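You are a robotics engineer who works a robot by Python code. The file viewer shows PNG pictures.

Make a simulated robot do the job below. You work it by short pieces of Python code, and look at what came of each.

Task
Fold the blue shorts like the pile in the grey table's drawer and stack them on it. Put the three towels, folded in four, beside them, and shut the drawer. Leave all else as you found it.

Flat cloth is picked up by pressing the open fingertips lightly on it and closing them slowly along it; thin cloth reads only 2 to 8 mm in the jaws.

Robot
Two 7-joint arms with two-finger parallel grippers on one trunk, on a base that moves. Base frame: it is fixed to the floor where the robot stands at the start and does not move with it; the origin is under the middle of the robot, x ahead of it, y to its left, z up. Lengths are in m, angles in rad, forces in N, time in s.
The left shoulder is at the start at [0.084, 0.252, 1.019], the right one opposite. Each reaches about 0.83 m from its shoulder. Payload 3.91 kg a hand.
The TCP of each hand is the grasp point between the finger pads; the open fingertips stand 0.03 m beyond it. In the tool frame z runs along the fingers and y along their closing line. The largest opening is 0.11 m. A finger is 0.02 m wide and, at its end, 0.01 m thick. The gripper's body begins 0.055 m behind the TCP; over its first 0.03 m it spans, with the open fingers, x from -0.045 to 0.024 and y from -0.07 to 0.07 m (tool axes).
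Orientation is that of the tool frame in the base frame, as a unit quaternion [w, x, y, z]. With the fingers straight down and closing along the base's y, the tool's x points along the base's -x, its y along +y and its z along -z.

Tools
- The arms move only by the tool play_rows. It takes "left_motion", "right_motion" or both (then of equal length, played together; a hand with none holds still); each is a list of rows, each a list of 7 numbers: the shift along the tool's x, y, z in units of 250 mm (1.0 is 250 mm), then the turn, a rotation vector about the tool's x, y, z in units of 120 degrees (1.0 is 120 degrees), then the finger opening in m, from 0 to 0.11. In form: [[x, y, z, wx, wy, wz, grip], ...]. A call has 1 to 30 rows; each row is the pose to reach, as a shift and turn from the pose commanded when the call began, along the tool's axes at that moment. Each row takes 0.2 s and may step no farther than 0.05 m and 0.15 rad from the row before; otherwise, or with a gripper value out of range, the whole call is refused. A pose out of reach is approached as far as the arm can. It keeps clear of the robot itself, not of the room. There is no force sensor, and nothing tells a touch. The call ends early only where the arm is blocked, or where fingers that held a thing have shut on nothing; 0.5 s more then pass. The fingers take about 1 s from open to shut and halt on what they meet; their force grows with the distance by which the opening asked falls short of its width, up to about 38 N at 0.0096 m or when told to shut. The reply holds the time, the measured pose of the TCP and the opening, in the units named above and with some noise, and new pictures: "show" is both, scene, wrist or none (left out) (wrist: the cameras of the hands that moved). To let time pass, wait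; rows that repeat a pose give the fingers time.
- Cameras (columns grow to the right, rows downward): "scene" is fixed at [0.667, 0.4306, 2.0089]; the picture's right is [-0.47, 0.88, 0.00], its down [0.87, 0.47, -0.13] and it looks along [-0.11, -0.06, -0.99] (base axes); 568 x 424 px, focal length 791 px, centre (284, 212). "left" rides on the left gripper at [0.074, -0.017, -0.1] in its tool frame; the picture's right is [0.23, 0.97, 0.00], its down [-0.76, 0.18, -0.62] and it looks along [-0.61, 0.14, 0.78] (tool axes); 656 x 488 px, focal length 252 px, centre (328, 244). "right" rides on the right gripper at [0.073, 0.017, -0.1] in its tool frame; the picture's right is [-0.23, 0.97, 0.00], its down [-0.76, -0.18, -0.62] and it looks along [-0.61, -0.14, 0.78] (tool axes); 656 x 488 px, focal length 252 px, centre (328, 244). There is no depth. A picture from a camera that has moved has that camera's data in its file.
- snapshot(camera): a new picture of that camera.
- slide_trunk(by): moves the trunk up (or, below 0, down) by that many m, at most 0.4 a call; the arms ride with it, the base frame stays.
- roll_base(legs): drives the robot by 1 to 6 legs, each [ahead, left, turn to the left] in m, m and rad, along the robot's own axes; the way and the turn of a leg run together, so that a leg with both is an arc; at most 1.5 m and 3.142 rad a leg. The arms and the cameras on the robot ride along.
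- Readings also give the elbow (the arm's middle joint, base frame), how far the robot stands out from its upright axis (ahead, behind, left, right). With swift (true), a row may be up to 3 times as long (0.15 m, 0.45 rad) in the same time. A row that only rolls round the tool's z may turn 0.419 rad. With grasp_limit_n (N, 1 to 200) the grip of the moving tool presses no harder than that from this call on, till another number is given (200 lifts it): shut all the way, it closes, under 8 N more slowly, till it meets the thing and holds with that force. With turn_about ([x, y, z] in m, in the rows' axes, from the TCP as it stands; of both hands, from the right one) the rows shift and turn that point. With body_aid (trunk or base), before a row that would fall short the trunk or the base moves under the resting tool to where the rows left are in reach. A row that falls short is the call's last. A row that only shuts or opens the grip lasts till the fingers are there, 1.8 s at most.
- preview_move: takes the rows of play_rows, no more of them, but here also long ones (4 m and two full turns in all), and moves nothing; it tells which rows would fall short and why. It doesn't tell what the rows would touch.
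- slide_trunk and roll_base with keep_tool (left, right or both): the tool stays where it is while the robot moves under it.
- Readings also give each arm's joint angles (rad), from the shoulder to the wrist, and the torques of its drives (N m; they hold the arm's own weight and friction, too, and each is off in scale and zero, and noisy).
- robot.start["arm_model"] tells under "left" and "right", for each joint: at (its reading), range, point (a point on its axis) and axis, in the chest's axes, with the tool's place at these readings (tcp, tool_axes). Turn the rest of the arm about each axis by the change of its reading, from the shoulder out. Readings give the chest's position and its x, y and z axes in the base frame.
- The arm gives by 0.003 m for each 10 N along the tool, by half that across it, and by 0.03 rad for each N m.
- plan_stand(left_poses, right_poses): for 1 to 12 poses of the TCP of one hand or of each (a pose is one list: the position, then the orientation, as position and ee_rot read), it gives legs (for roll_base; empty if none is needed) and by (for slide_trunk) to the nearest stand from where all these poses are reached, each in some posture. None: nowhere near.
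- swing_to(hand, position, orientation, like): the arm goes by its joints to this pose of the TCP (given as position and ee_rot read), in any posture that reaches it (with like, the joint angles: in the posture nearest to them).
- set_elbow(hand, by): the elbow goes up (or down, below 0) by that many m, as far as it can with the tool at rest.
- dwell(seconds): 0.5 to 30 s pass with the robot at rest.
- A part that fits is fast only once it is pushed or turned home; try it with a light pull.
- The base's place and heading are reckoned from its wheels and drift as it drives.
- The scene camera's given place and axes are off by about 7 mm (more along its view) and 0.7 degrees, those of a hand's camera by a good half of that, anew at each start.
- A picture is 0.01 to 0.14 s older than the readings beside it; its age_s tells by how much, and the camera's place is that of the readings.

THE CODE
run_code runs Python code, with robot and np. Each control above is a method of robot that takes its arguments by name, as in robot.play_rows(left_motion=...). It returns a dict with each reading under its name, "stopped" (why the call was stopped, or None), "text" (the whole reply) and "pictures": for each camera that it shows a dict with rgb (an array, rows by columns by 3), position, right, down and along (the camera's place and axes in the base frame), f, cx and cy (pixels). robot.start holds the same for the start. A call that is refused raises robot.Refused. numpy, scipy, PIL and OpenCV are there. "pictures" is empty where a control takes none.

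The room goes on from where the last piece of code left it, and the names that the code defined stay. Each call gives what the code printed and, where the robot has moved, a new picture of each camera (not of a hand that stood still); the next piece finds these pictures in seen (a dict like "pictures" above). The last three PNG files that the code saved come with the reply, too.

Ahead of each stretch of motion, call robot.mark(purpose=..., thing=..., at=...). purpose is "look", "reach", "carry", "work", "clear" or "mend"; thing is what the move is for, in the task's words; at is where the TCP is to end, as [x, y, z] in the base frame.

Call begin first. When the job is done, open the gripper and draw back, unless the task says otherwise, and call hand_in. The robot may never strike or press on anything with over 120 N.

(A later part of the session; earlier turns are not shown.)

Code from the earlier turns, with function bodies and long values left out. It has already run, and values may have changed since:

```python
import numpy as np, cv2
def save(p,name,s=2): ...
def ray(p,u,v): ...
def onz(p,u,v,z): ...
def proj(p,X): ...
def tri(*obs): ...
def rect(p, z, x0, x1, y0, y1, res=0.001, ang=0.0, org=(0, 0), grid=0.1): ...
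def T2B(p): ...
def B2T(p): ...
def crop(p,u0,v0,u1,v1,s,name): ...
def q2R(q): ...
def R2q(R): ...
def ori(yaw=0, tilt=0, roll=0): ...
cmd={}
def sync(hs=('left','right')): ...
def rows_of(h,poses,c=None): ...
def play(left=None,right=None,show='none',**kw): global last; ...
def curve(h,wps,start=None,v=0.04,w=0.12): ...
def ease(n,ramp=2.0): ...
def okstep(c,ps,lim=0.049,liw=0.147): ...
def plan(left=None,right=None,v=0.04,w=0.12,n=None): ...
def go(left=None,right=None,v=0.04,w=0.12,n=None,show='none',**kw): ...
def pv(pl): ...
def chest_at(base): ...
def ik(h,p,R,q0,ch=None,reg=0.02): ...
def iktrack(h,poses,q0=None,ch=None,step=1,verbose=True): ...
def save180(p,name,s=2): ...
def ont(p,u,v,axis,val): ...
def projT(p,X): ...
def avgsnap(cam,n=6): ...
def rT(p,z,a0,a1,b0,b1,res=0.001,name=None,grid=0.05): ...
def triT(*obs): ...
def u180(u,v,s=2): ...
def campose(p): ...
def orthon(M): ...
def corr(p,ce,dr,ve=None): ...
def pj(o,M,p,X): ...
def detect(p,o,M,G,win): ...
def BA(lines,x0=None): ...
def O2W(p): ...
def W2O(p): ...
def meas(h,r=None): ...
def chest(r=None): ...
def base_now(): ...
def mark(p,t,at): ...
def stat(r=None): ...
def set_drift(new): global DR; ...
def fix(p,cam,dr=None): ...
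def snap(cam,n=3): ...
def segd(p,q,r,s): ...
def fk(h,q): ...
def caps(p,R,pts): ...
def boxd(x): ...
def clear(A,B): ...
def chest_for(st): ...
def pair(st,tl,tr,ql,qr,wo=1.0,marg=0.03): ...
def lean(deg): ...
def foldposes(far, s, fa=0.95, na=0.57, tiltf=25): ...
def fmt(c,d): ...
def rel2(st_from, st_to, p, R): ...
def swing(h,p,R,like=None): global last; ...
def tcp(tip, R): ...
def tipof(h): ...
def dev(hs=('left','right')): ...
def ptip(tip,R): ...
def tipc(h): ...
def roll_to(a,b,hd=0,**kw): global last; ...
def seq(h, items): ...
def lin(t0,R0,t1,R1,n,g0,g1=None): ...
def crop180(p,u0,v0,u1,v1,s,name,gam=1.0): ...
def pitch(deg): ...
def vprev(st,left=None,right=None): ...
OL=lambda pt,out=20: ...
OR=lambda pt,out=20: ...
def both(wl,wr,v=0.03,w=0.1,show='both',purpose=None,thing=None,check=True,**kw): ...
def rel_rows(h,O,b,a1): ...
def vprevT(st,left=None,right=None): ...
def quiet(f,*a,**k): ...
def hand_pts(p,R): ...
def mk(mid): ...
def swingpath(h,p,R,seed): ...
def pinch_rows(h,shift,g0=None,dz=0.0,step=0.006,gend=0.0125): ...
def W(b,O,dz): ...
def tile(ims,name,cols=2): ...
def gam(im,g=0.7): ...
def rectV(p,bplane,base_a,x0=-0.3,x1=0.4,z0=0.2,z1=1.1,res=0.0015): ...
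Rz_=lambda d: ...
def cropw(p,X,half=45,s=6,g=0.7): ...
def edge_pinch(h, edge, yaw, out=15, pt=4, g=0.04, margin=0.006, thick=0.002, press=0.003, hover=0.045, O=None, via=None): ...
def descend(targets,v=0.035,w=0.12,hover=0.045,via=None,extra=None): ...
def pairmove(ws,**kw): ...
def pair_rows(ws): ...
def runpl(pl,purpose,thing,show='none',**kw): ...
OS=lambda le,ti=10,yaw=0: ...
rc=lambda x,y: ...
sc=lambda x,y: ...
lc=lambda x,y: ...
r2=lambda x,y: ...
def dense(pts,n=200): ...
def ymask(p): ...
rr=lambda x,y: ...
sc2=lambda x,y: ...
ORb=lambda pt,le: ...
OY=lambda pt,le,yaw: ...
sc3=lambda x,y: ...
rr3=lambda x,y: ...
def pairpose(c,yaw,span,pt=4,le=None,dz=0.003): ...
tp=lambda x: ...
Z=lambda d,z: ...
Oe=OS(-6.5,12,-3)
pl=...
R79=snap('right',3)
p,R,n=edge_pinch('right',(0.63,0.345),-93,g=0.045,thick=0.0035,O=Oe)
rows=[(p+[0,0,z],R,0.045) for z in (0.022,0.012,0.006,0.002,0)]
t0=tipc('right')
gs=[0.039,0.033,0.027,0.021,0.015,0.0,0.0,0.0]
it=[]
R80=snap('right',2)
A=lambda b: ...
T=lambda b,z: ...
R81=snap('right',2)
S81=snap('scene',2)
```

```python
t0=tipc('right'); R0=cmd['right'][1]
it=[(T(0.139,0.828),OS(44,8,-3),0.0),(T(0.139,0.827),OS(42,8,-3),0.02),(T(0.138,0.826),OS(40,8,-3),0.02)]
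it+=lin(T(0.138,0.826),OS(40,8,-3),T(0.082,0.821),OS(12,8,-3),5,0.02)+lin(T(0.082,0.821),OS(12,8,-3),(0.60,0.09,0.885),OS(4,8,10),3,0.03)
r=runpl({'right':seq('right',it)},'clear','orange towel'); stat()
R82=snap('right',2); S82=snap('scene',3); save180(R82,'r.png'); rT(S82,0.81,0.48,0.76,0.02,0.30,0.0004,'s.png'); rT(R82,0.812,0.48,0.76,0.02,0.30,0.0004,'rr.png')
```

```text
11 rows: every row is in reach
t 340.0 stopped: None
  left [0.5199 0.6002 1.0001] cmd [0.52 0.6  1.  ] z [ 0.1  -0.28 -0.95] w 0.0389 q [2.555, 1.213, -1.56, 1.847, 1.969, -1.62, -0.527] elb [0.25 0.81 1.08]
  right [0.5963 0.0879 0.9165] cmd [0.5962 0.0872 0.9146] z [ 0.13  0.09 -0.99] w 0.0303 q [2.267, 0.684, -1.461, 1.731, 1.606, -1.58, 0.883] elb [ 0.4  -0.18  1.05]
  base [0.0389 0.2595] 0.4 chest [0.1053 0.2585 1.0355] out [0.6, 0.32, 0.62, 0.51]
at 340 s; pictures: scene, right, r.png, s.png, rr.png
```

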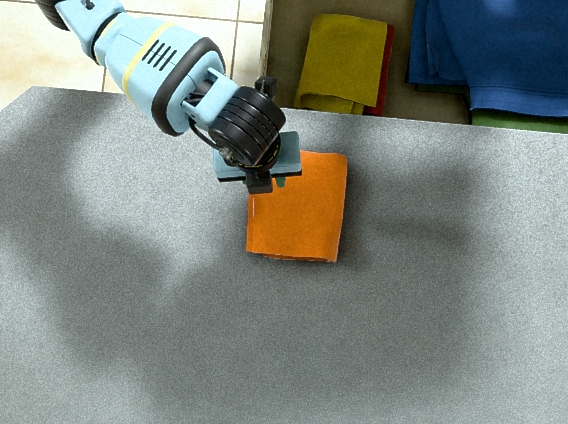

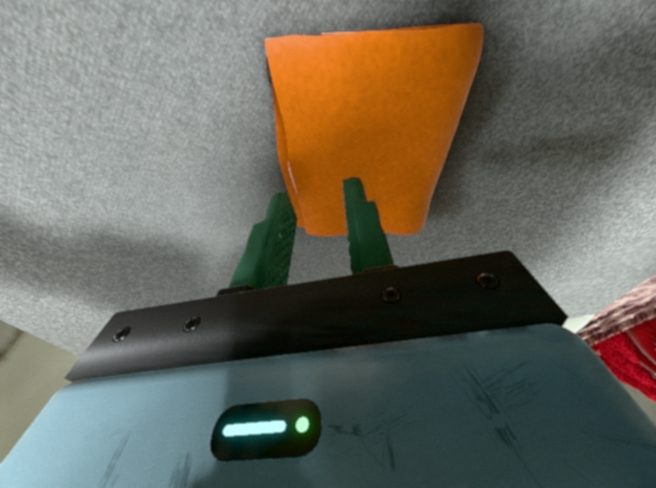

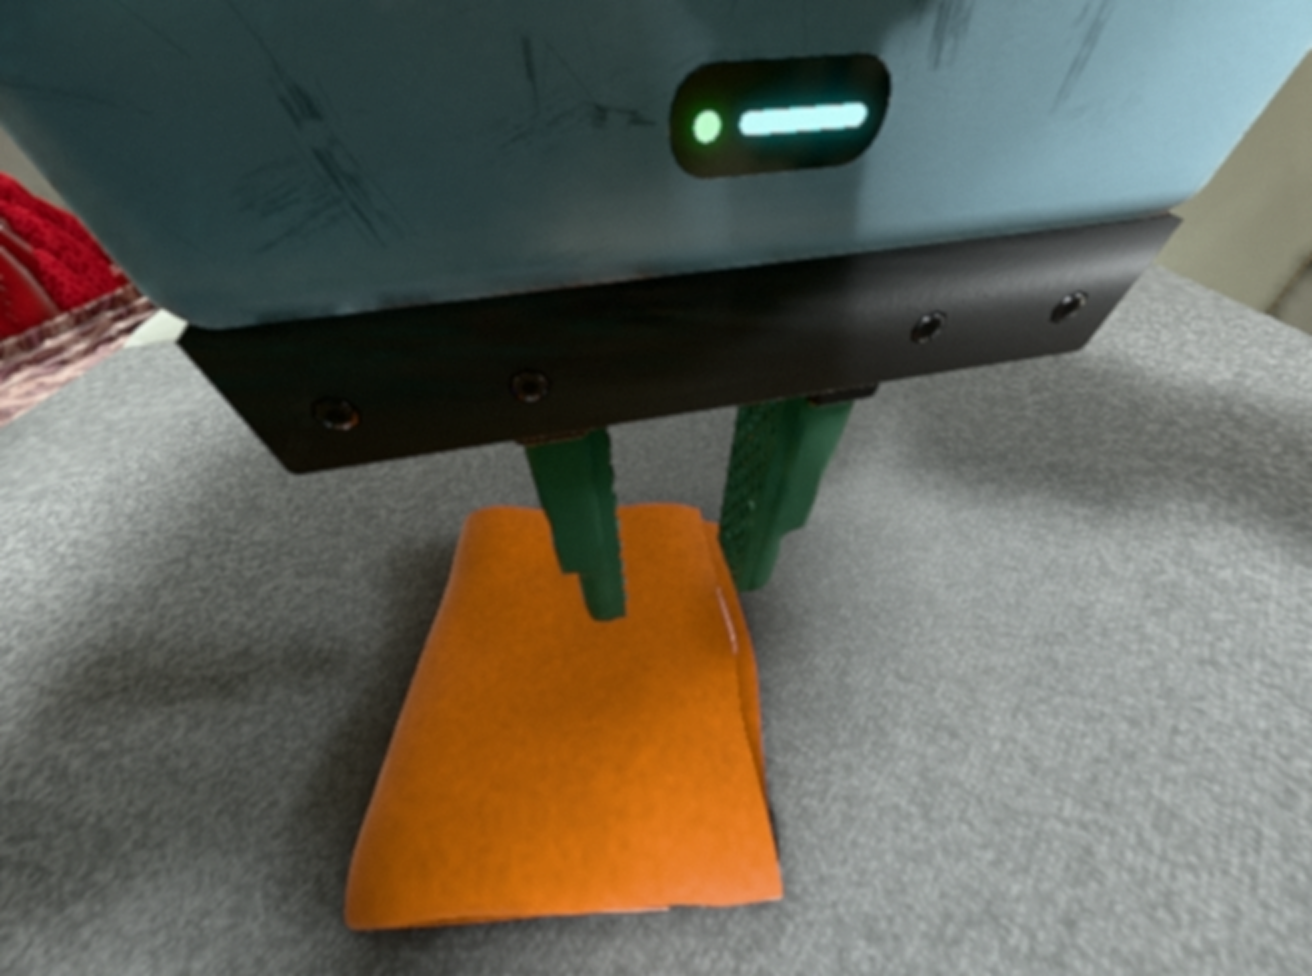

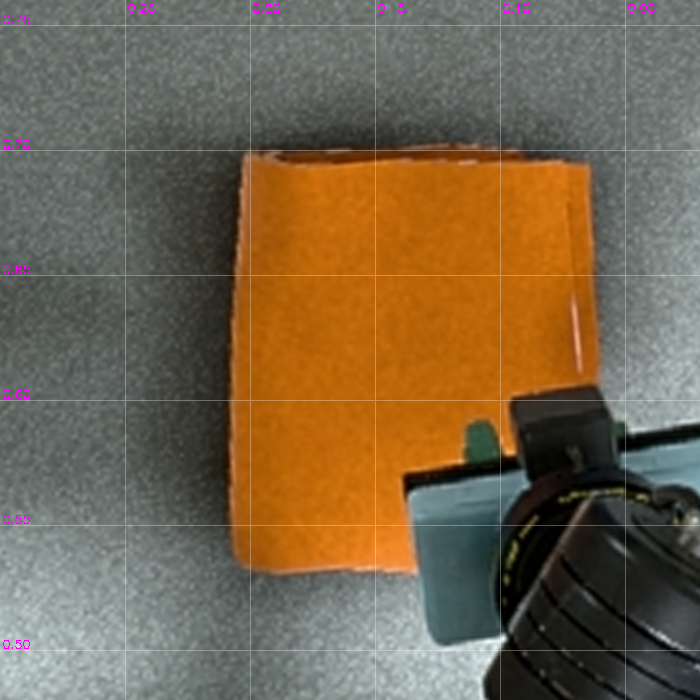

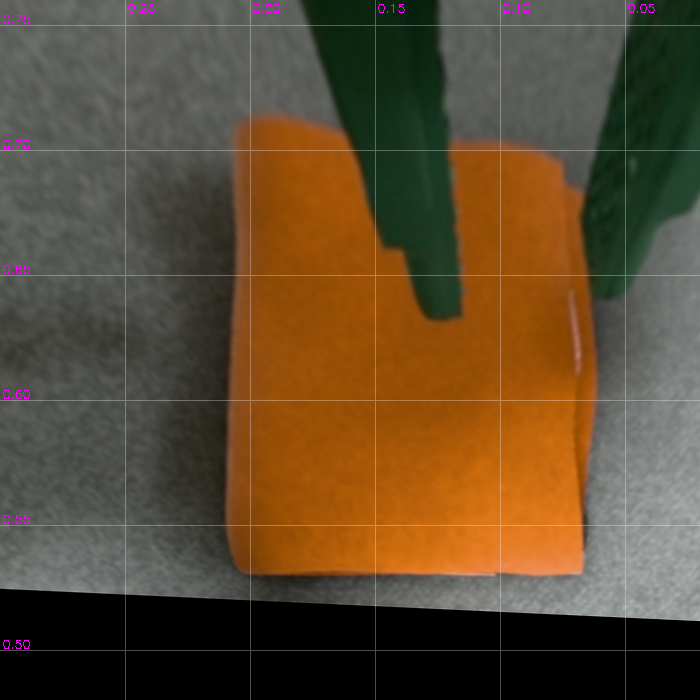

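```python
Oe=OS(8,10,0)
p,R,n=edge_pinch('right',(0.617,0.061),90,g=0.035,margin=0.005,thick=0.0035,O=Oe); print(p)
pl=descend({'right':(p,R,0.035)},hover=0.03)
r=runpl(pl,'mend','orange towel'); dev(('right',))
R83=snap('right',2)
t0=tipc('right'); gs=[0.029,0.023,0.017,0.0,0.0,0.0]; it=[]
for i,g in enumerate(gs):
    le=np.degrees(np.arcsin(0.0055/(max(g,0.014)+0.005))); it.append((t0+n*0.008*min(i+1,4)/4,OS(le,10,0),g))
r=runpl({'right':seq('right',it)},'mend','orange towel'); dev(('right',))
R84=snap('right',2); tile([R83['rgb'][::-1,::-1],R84['rgb'][::-1,::-1]],'r.png'); S84=snap('scene',2); rT(S84,0.81,0.48,0.76,0.02,0.30,0.0004,'s.png')
```

```text
[0.6118 0.0694 0.8286]
7 rows: every row is in reach
right tip [0.6173 0.0748 0.8027] dev mm [0.2 1.1 4.7] rot [ 0.006 -0.005  0.007] w 0.0333 tq [12.61, 0.18, 6.76, -0.02, -0.24, -0.02, -0.21]
6 rows: every row is in reach
right tip [0.617  0.0815 0.802 ] dev mm [-0.1 -0.1  3.9] rot [ 0.001 -0.005  0.005] w 0.0037 tq [13.26, -0.48, 6.81, 0.29, 0.17, 0.27, -0.07]
at 343 s; pictures: scene, right, r.png, s.png
```

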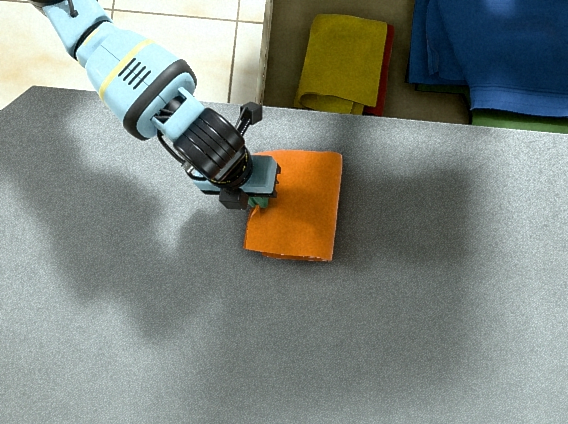

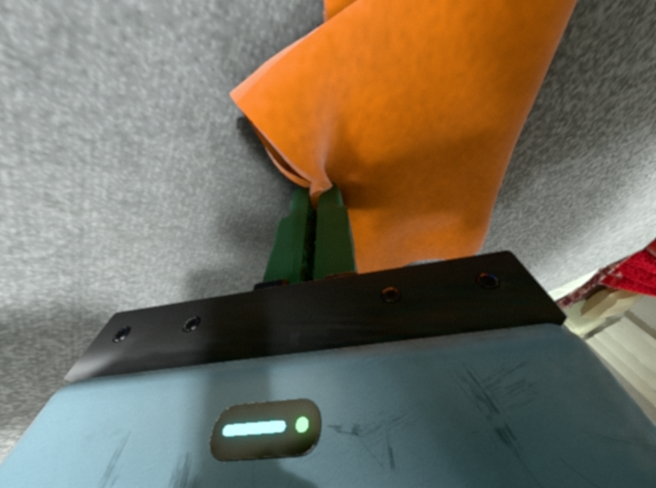

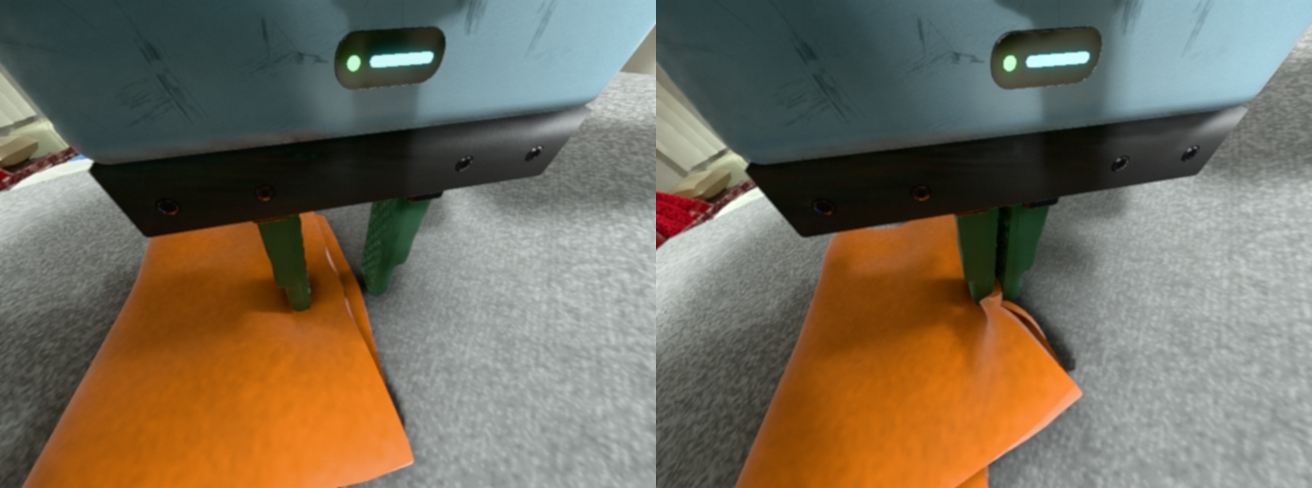

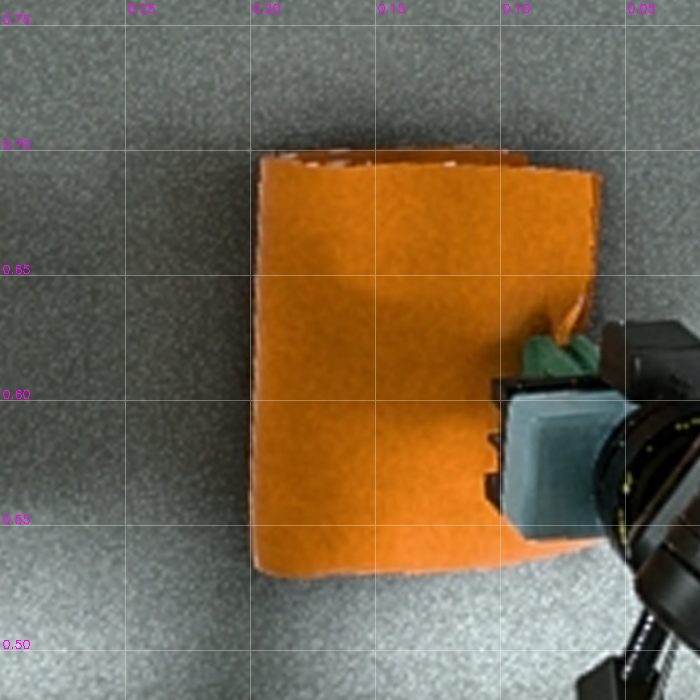

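```python
r=both(None,[((0.618,0.10,0.84),OS(18,10,0)),((0.62,0.135,0.866),OS(22,10,0)),((0.62,0.122,0.838),OS(24,10,0)),((0.62,0.113,0.819),OS(24,10,0))],v=0.016,w=0.1,purpose='mend',thing='orange towel',show='none'); stat()
R85=snap('right',2); save180(R85,'r.png'); S85=snap('scene',2); rT(S85,0.81,0.48,0.76,0.02,0.30,0.0004,'s.png')
```

```text
11 rows: every row is in reach
t 345.6 stopped: None
  left [0.5195 0.6003 0.9998] cmd [0.52 0.6  1.  ] z [ 0.11 -0.29 -0.95] w 0.0389 q [2.574, 1.216, -1.59, 1.85, 1.974, -1.604, -0.527] elb [0.25 0.81 1.08]
  right [0.6147 0.1016 0.8479] cmd [0.6148 0.101  0.846 ] z [ 0.18  0.4  -0.9 ] w 0.0037 q [2.047, 0.784, -1.426, 1.74, 1.59, -1.197, 0.974] elb [ 0.38 -0.21  1.  ]
  base [0.0389 0.2595] 0.4 chest [0.1052 0.258  1.0369] out [0.61, 0.32, 0.62, 0.54]
at 346 s; pictures: scene, right, r.png, s.png
```

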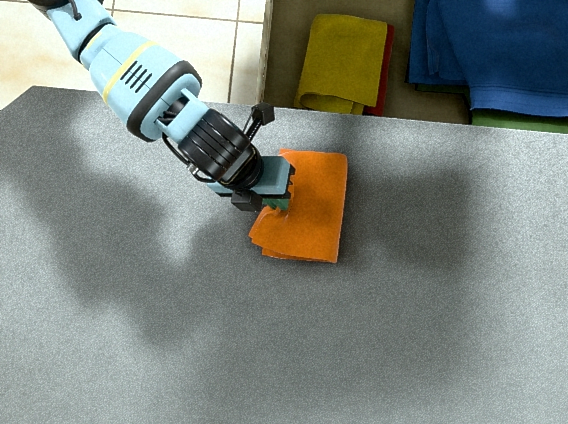

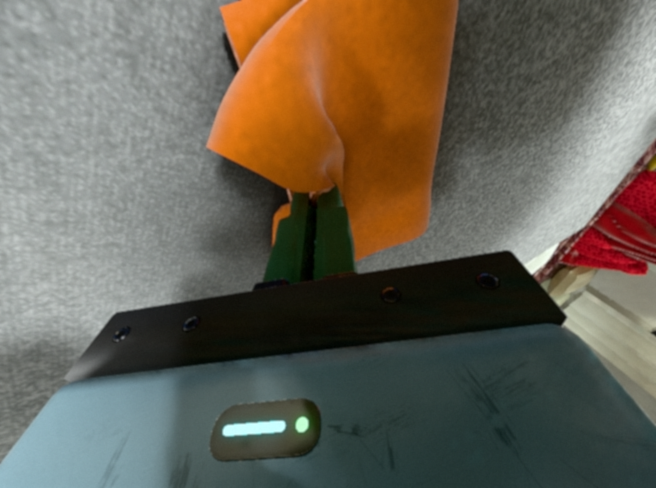

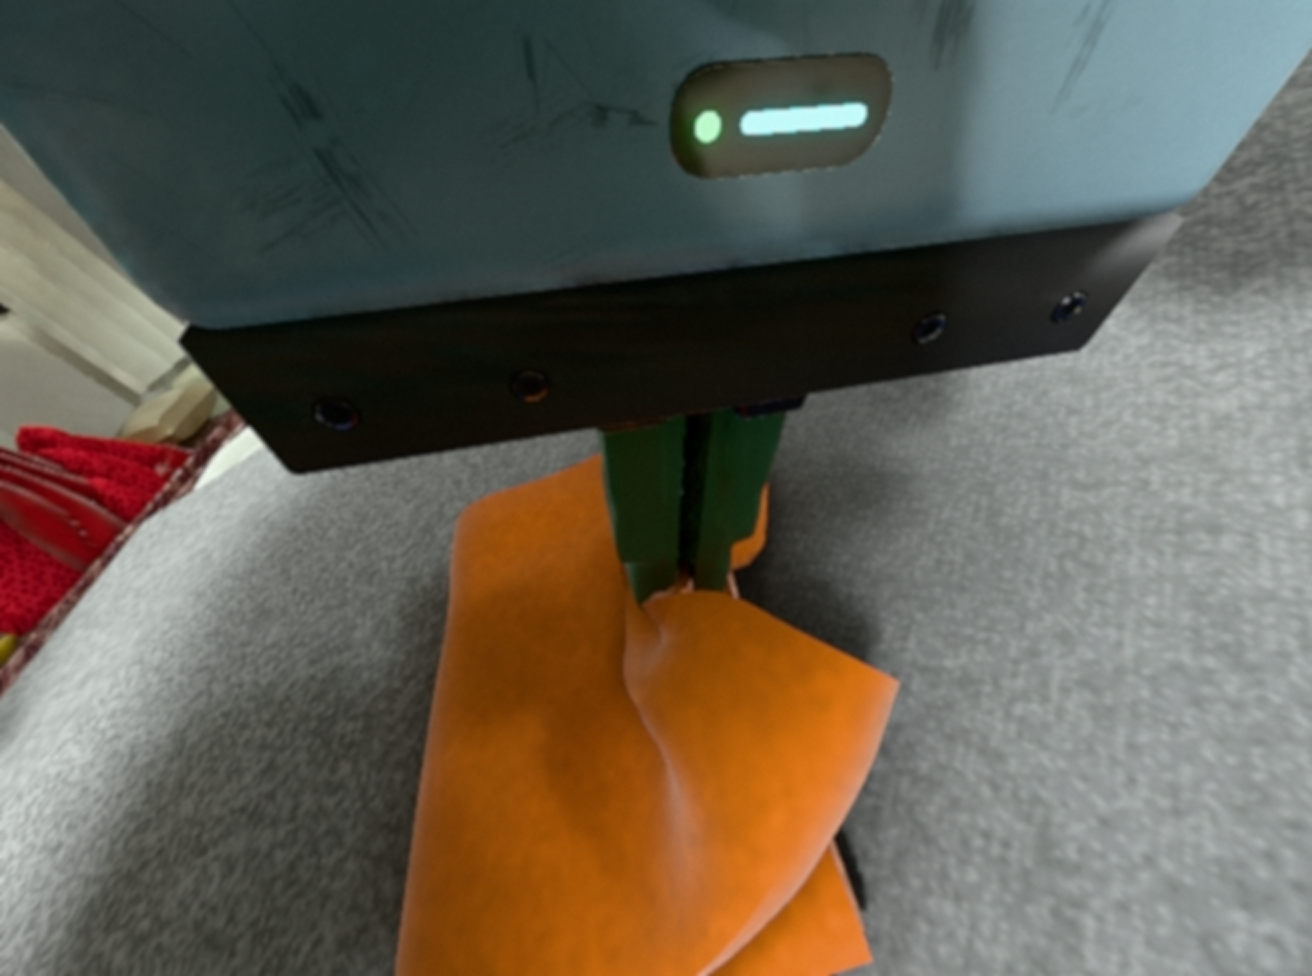

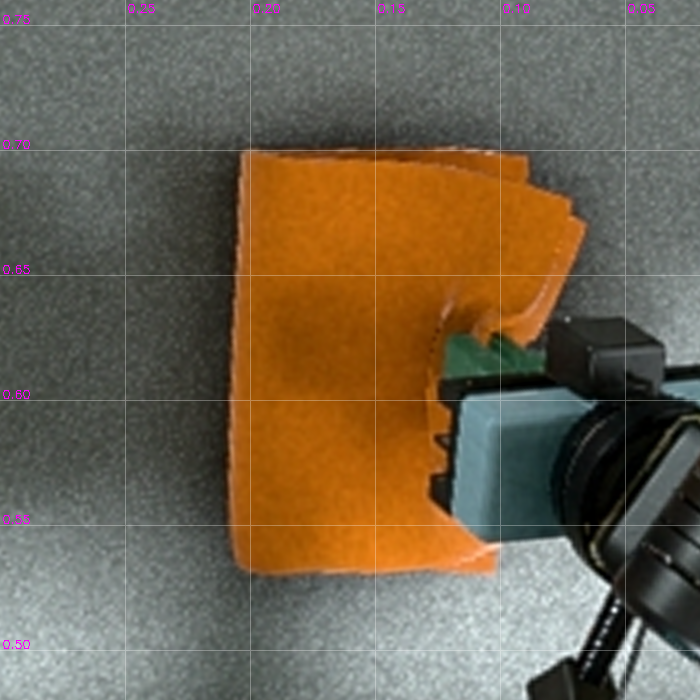

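```python
r=both(None,[((0.621,0.16,0.868),OS(20,10,0)),((0.623,0.228,0.892),OS(10,10,0))],v=0.02,w=0.1,purpose='mend',thing='orange towel',show='none'); stat()
R86=snap('right',2); save180(R86,'r.png'); S86=snap('scene',2); rT(S86,0.81,0.48,0.76,0.02,0.30,0.0004,'s.png')
```

```text
9 rows: every row is in reach
t 347.8 stopped: None
  left [0.5197 0.6001 1.    ] cmd [0.52 0.6  1.  ] z [ 0.11 -0.29 -0.95] w 0.0389 q [2.574, 1.216, -1.59, 1.848, 1.974, -1.604, -0.527] elb [0.25 0.81 1.08]
  right [0.6168 0.2234 0.9226] cmd [0.6178 0.2229 0.9211] z [ 0.18  0.17 -0.97] w 0.0033 q [2.279, 0.354, -1.48, 1.531, 1.567, -1.477, 1.203] elb [ 0.44 -0.08  1.06]
  base [0.0389 0.2595] 0.4 chest [0.1053 0.2579 1.0367] out [0.61, 0.32, 0.62, 0.41]
at 349 s; pictures: scene, right, r.png, s.png
```

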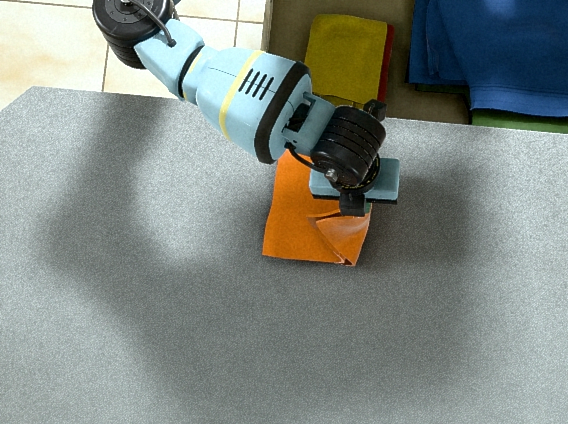

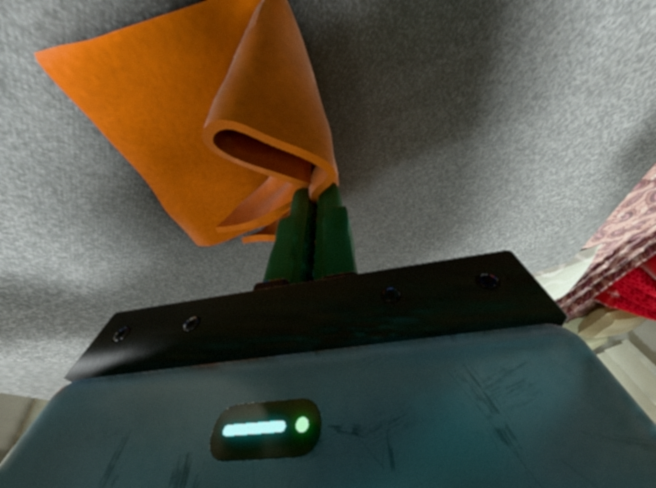

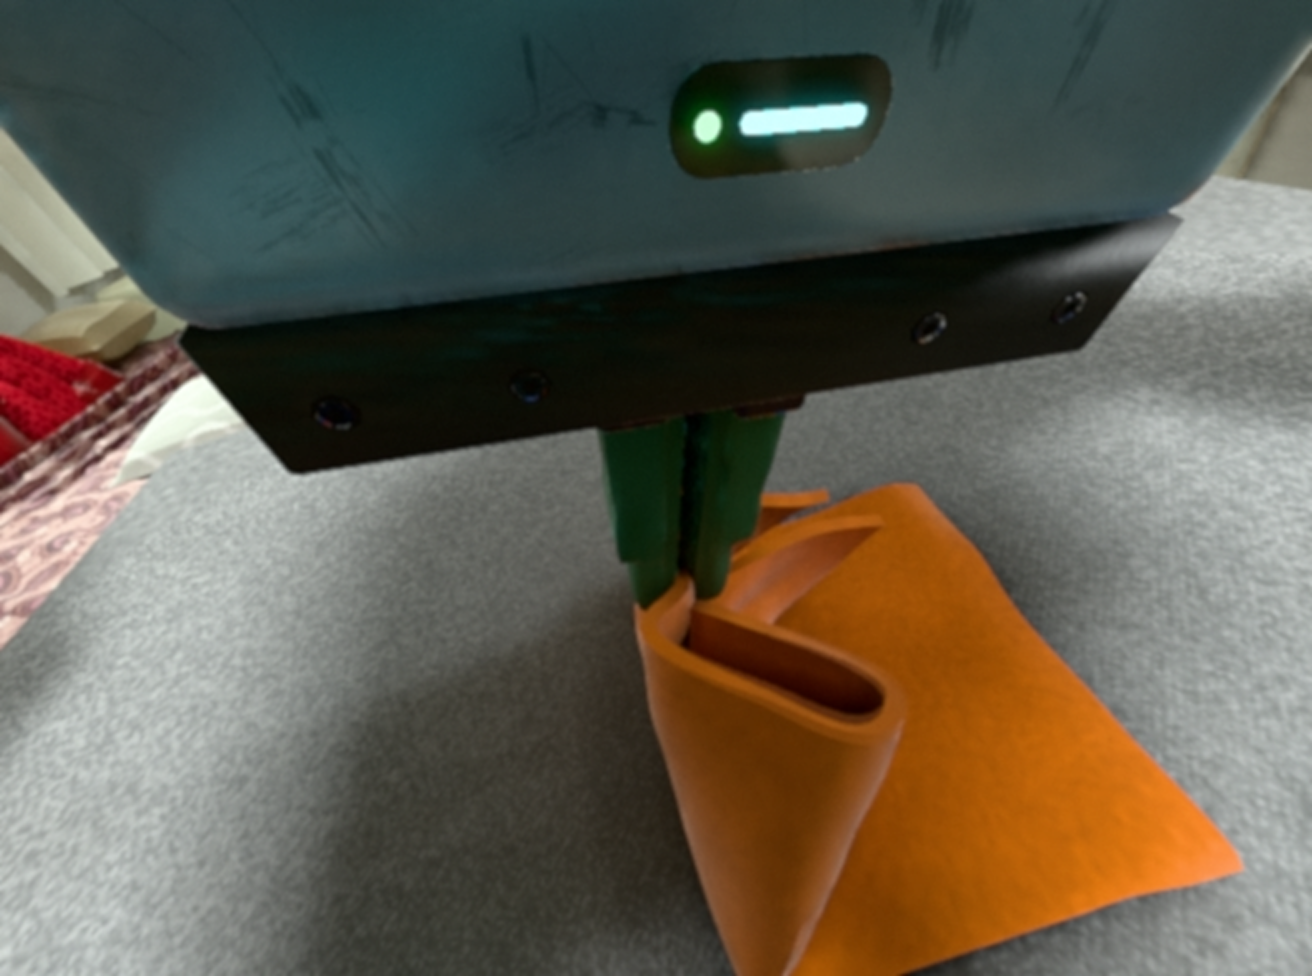

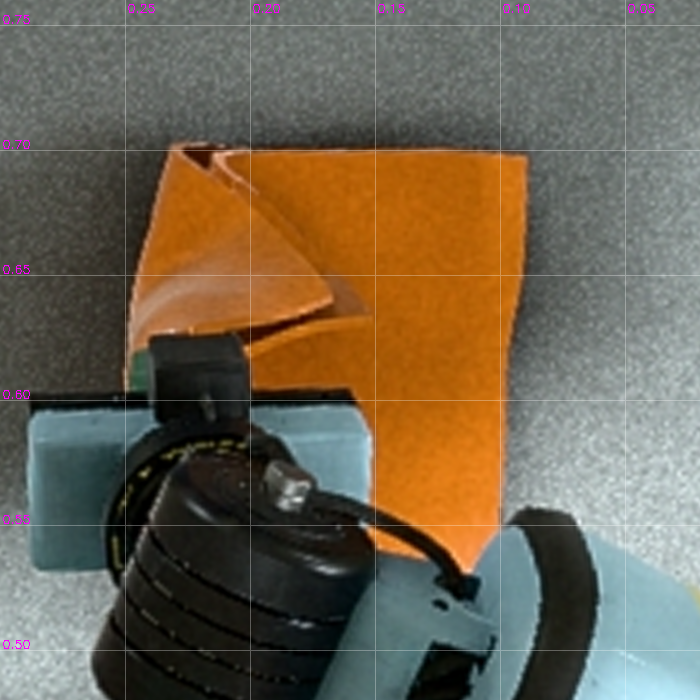

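```python
r=both(None,[((0.626,0.28,0.866),OS(-8,12,-2)),((0.628,0.322,0.822),OS(-22,14,-2))],v=0.02,w=0.1,purpose='mend',thing='orange towel',show='none'); stat()
R87=snap('right',2); save180(R87,'r.png'); S87=snap('scene',2); rT(S87,0.81,0.48,0.76,0.04,0.40,0.0004,'s.png'); L87=snap('left',2); crop180(L87,200,160,400,290,5,'l.png')
```

```text
9 rows: right hand would fall short: row 8, 9 (row 8: the arm would meet the robot's body; short by 0.013 m and 0.052 rad; no clear posture reaches the last pose from here; it does with the base 0.1 m ahead and 0.0 to the left; it does with the tool turned by [0.227, 0.105, 0.052] rad about the base axes; with body_aid the robot looks for a place from which the rows are in reach)
t 347.8 stopped: None
  left [0.5197 0.6001 1.    ] cmd [0.52 0.6  1.  ] z [ 0.11 -0.29 -0.95] w 0.0389 q [2.574, 1.216, -1.59, 1.848, 1.974, -1.604, -0.527] elb [0.25 0.81 1.08]
  right [0.6168 0.2234 0.9226] cmd [0.6178 0.2229 0.9211] z [ 0.18  0.17 -0.97] w 0.0033 q [2.279, 0.354, -1.48, 1.531, 1.567, -1.477, 1.203] elb [ 0.44 -0.08  1.06]
  base [0.0389 0.2595] 0.4 chest [0.1053 0.2579 1.0367] out [0.61, 0.32, 0.62, 0.41]
at 349 s; pictures: scene, r.png, s.png, l.png
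```

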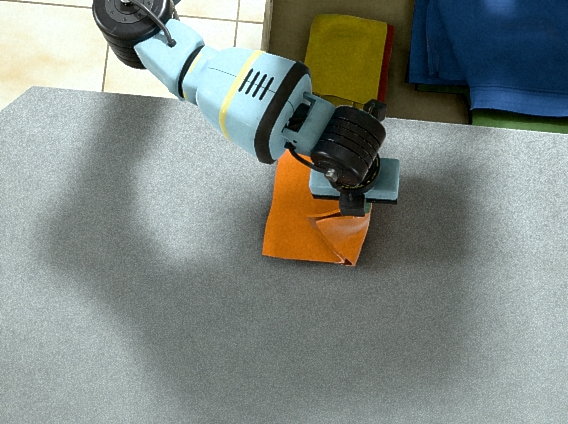

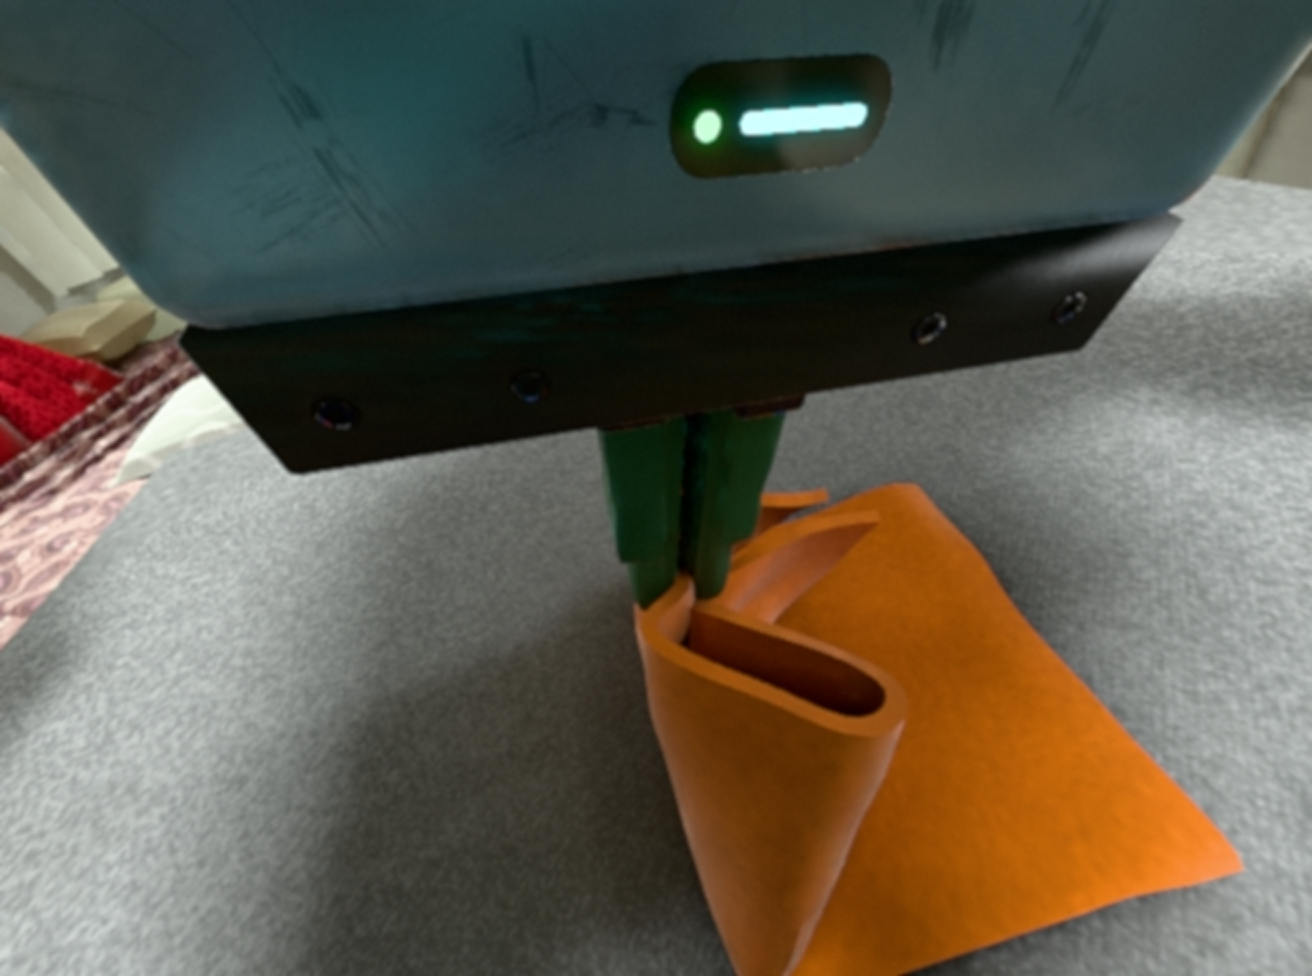

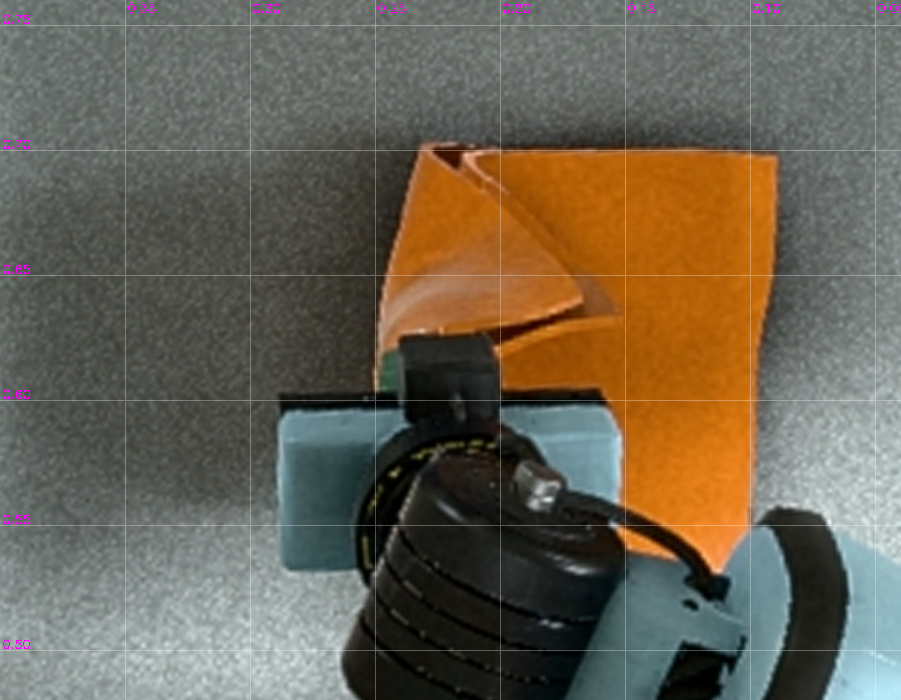

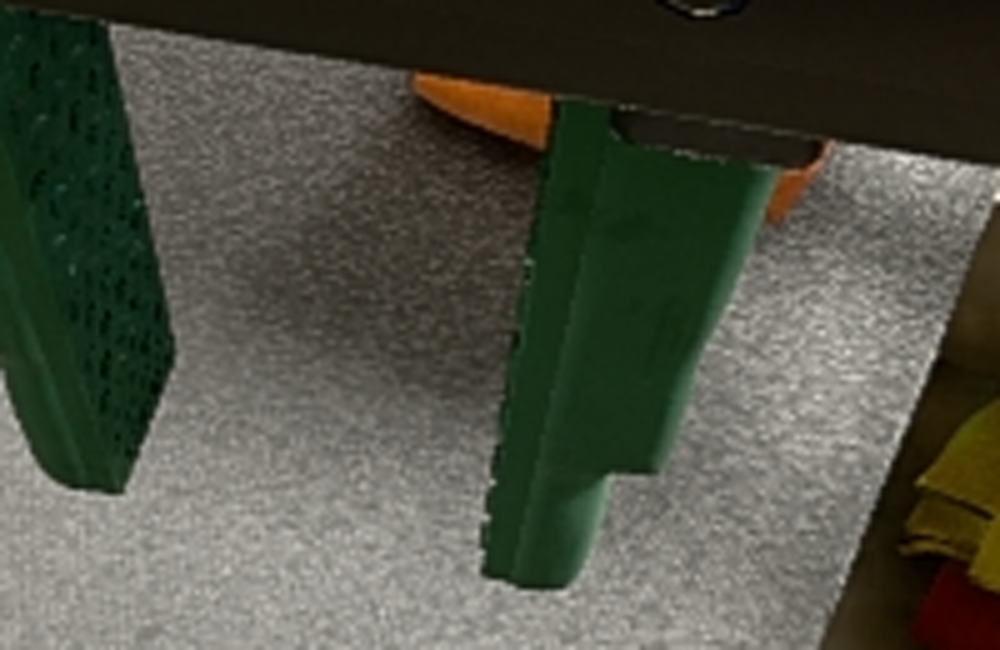

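```python
r=both(None,[((0.626,0.28,0.864),OS(-4,12,-2)),((0.628,0.320,0.820),OS(-13,12,-2))],v=0.02,w=0.1,purpose='mend',thing='orange towel',show='none'); stat()
R87=snap('right',2); save180(R87,'r.png'); S87=snap('scene',2); rT(S87,0.81,0.48,0.76,0.04,0.40,0.0004,'s.png')
```

```text
8 rows: every row is in reach
t 351.2 stopped: None
  left [0.5197 0.6002 1.    ] cmd [0.52 0.6  1.  ] z [ 0.11 -0.29 -0.95] w 0.0389 q [2.58, 1.215, -1.587, 1.847, 1.977, -1.609, -0.525] elb [0.25 0.81 1.08]
  right [0.6218 0.328  0.8497] cmd [0.622  0.3268 0.8486] z [ 0.2  -0.23 -0.95] w 0.0033 q [2.271, -0.183, -1.709, 1.023, 1.459, -1.63, 1.208] elb [0.44 0.1  1.05]
  base [0.0389 0.2595] 0.4 chest [0.1055 0.2582 1.0344] out [0.62, 0.32, 0.62, 0.32]
at 352 s; pictures: scene, right, r.png, s.png
```

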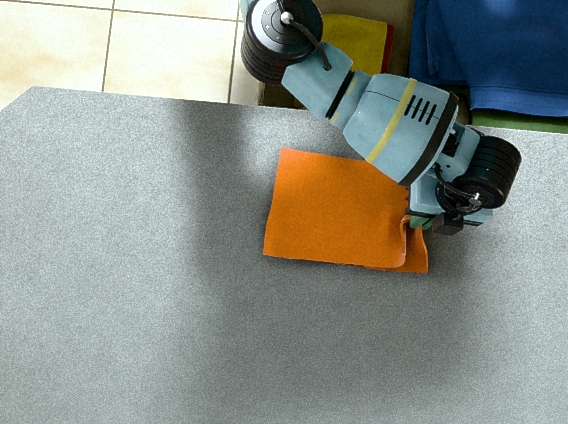

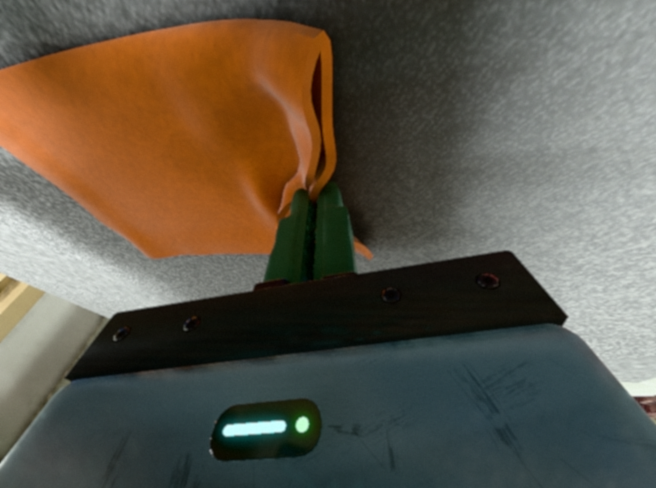

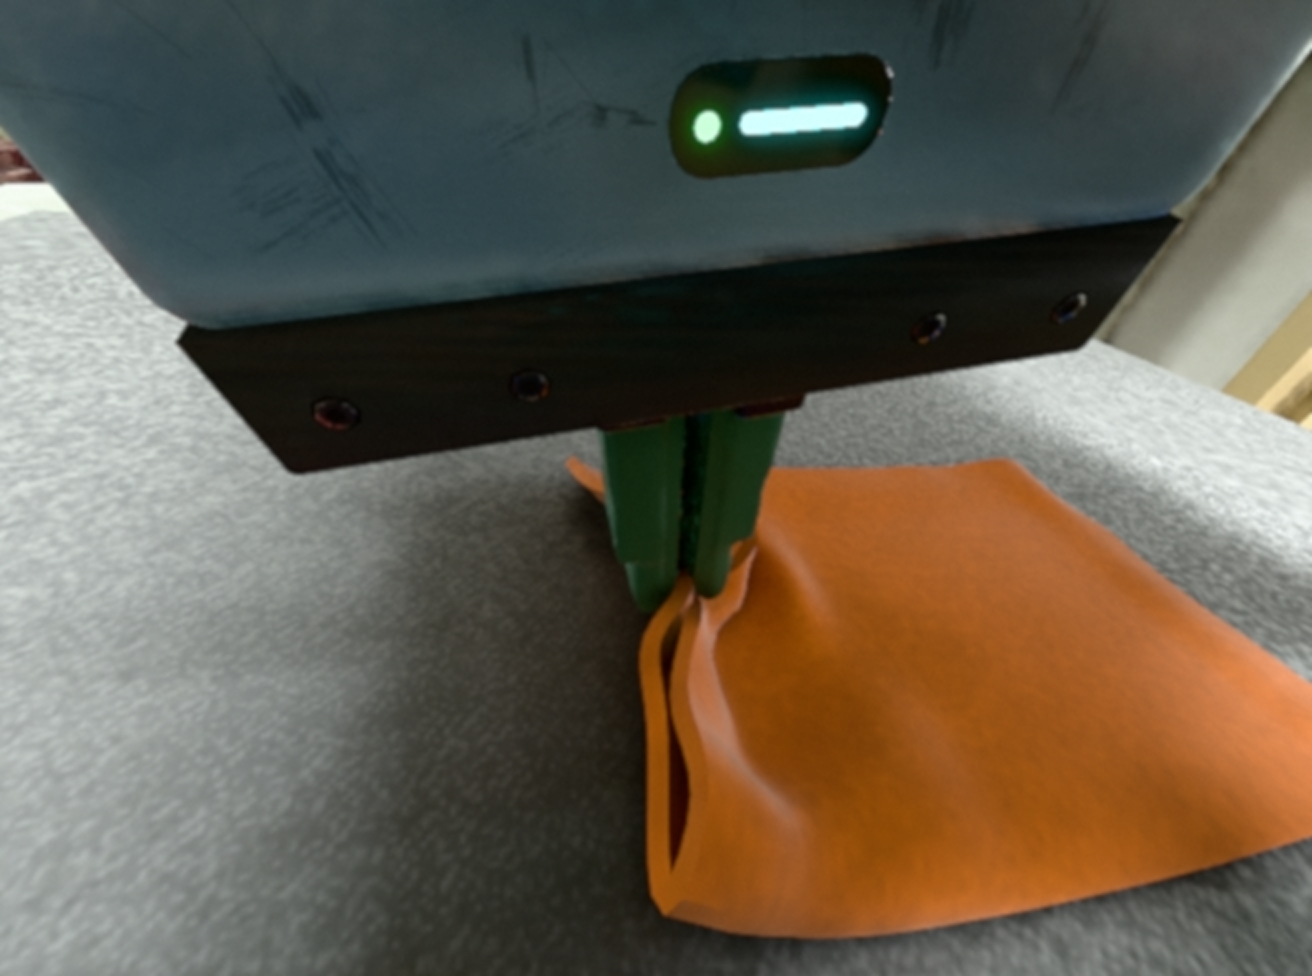

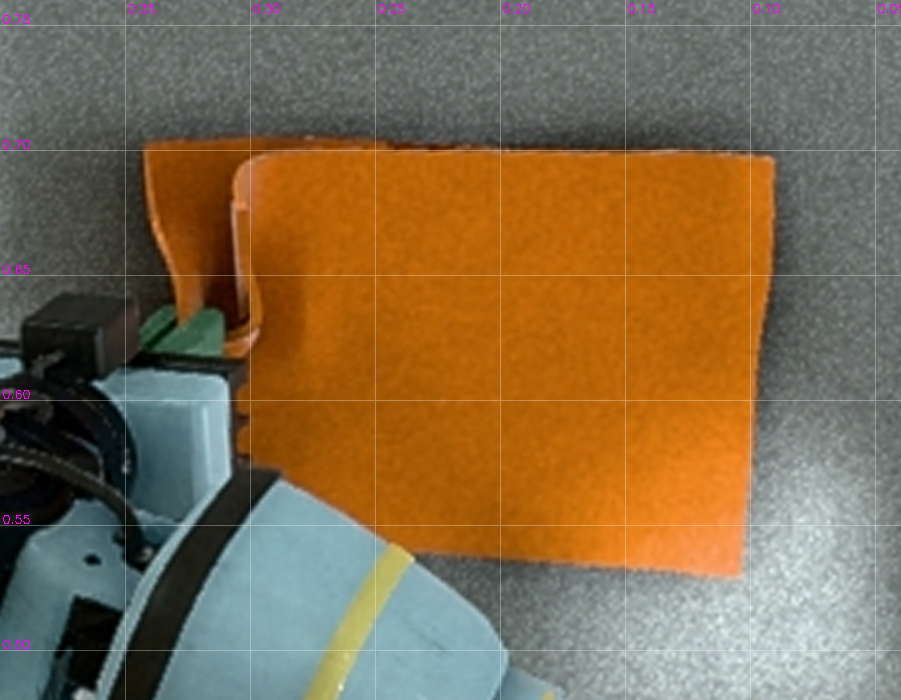

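```python
it=[((0.628,0.322,0.818),OS(-12,12,-2),0.014),((0.628,0.332,0.819),OS(-10,12,-2),0.016),((0.628,0.345,0.822),OS(-8,12,-2),0.018),((0.628,0.355,0.83),OS(-6,12,-2),0.022),((0.628,0.35,0.848),OS(-6,12,-2),0.034),((0.628,0.338,0.85),OS(-6.5,12,-2),0.045)]
r=runpl({'right':seq('right',it)},'mend','orange towel'); stat()
R88=snap('right',3); save180(R88,'r.png'); S88=snap('scene',2); rT(S88,0.805,0.48,0.76,0.04,0.40,0.0004,'s.png'); rT(R88,0.802,0.52,0.73,0.2,0.42,0.0003,'rr.png',grid=0.02)
```

```text
6 rows: every row is in reach
t 353.1 stopped: None
  left [0.5198 0.6001 0.9999] cmd [0.52 0.6  1.  ] z [ 0.11 -0.29 -0.95] w 0.0389 q [2.58, 1.215, -1.587, 1.847, 1.977, -1.609, -0.525] elb [0.25 0.81 1.08]
  right [0.6205 0.3424 0.8805] cmd [0.6219 0.3415 0.8792] z [ 0.21 -0.12 -0.97] w 0.0448 q [2.293, -0.154, -1.618, 1.056, 1.466, -1.607, 1.229] elb [0.44 0.09 1.06]
  base [0.0389 0.2595] 0.4 chest [0.1056 0.258  1.0344] out [0.62, 0.32, 0.62, 0.32]
at 353 s; pictures: scene, right, r.png, s.png, rr.png
```

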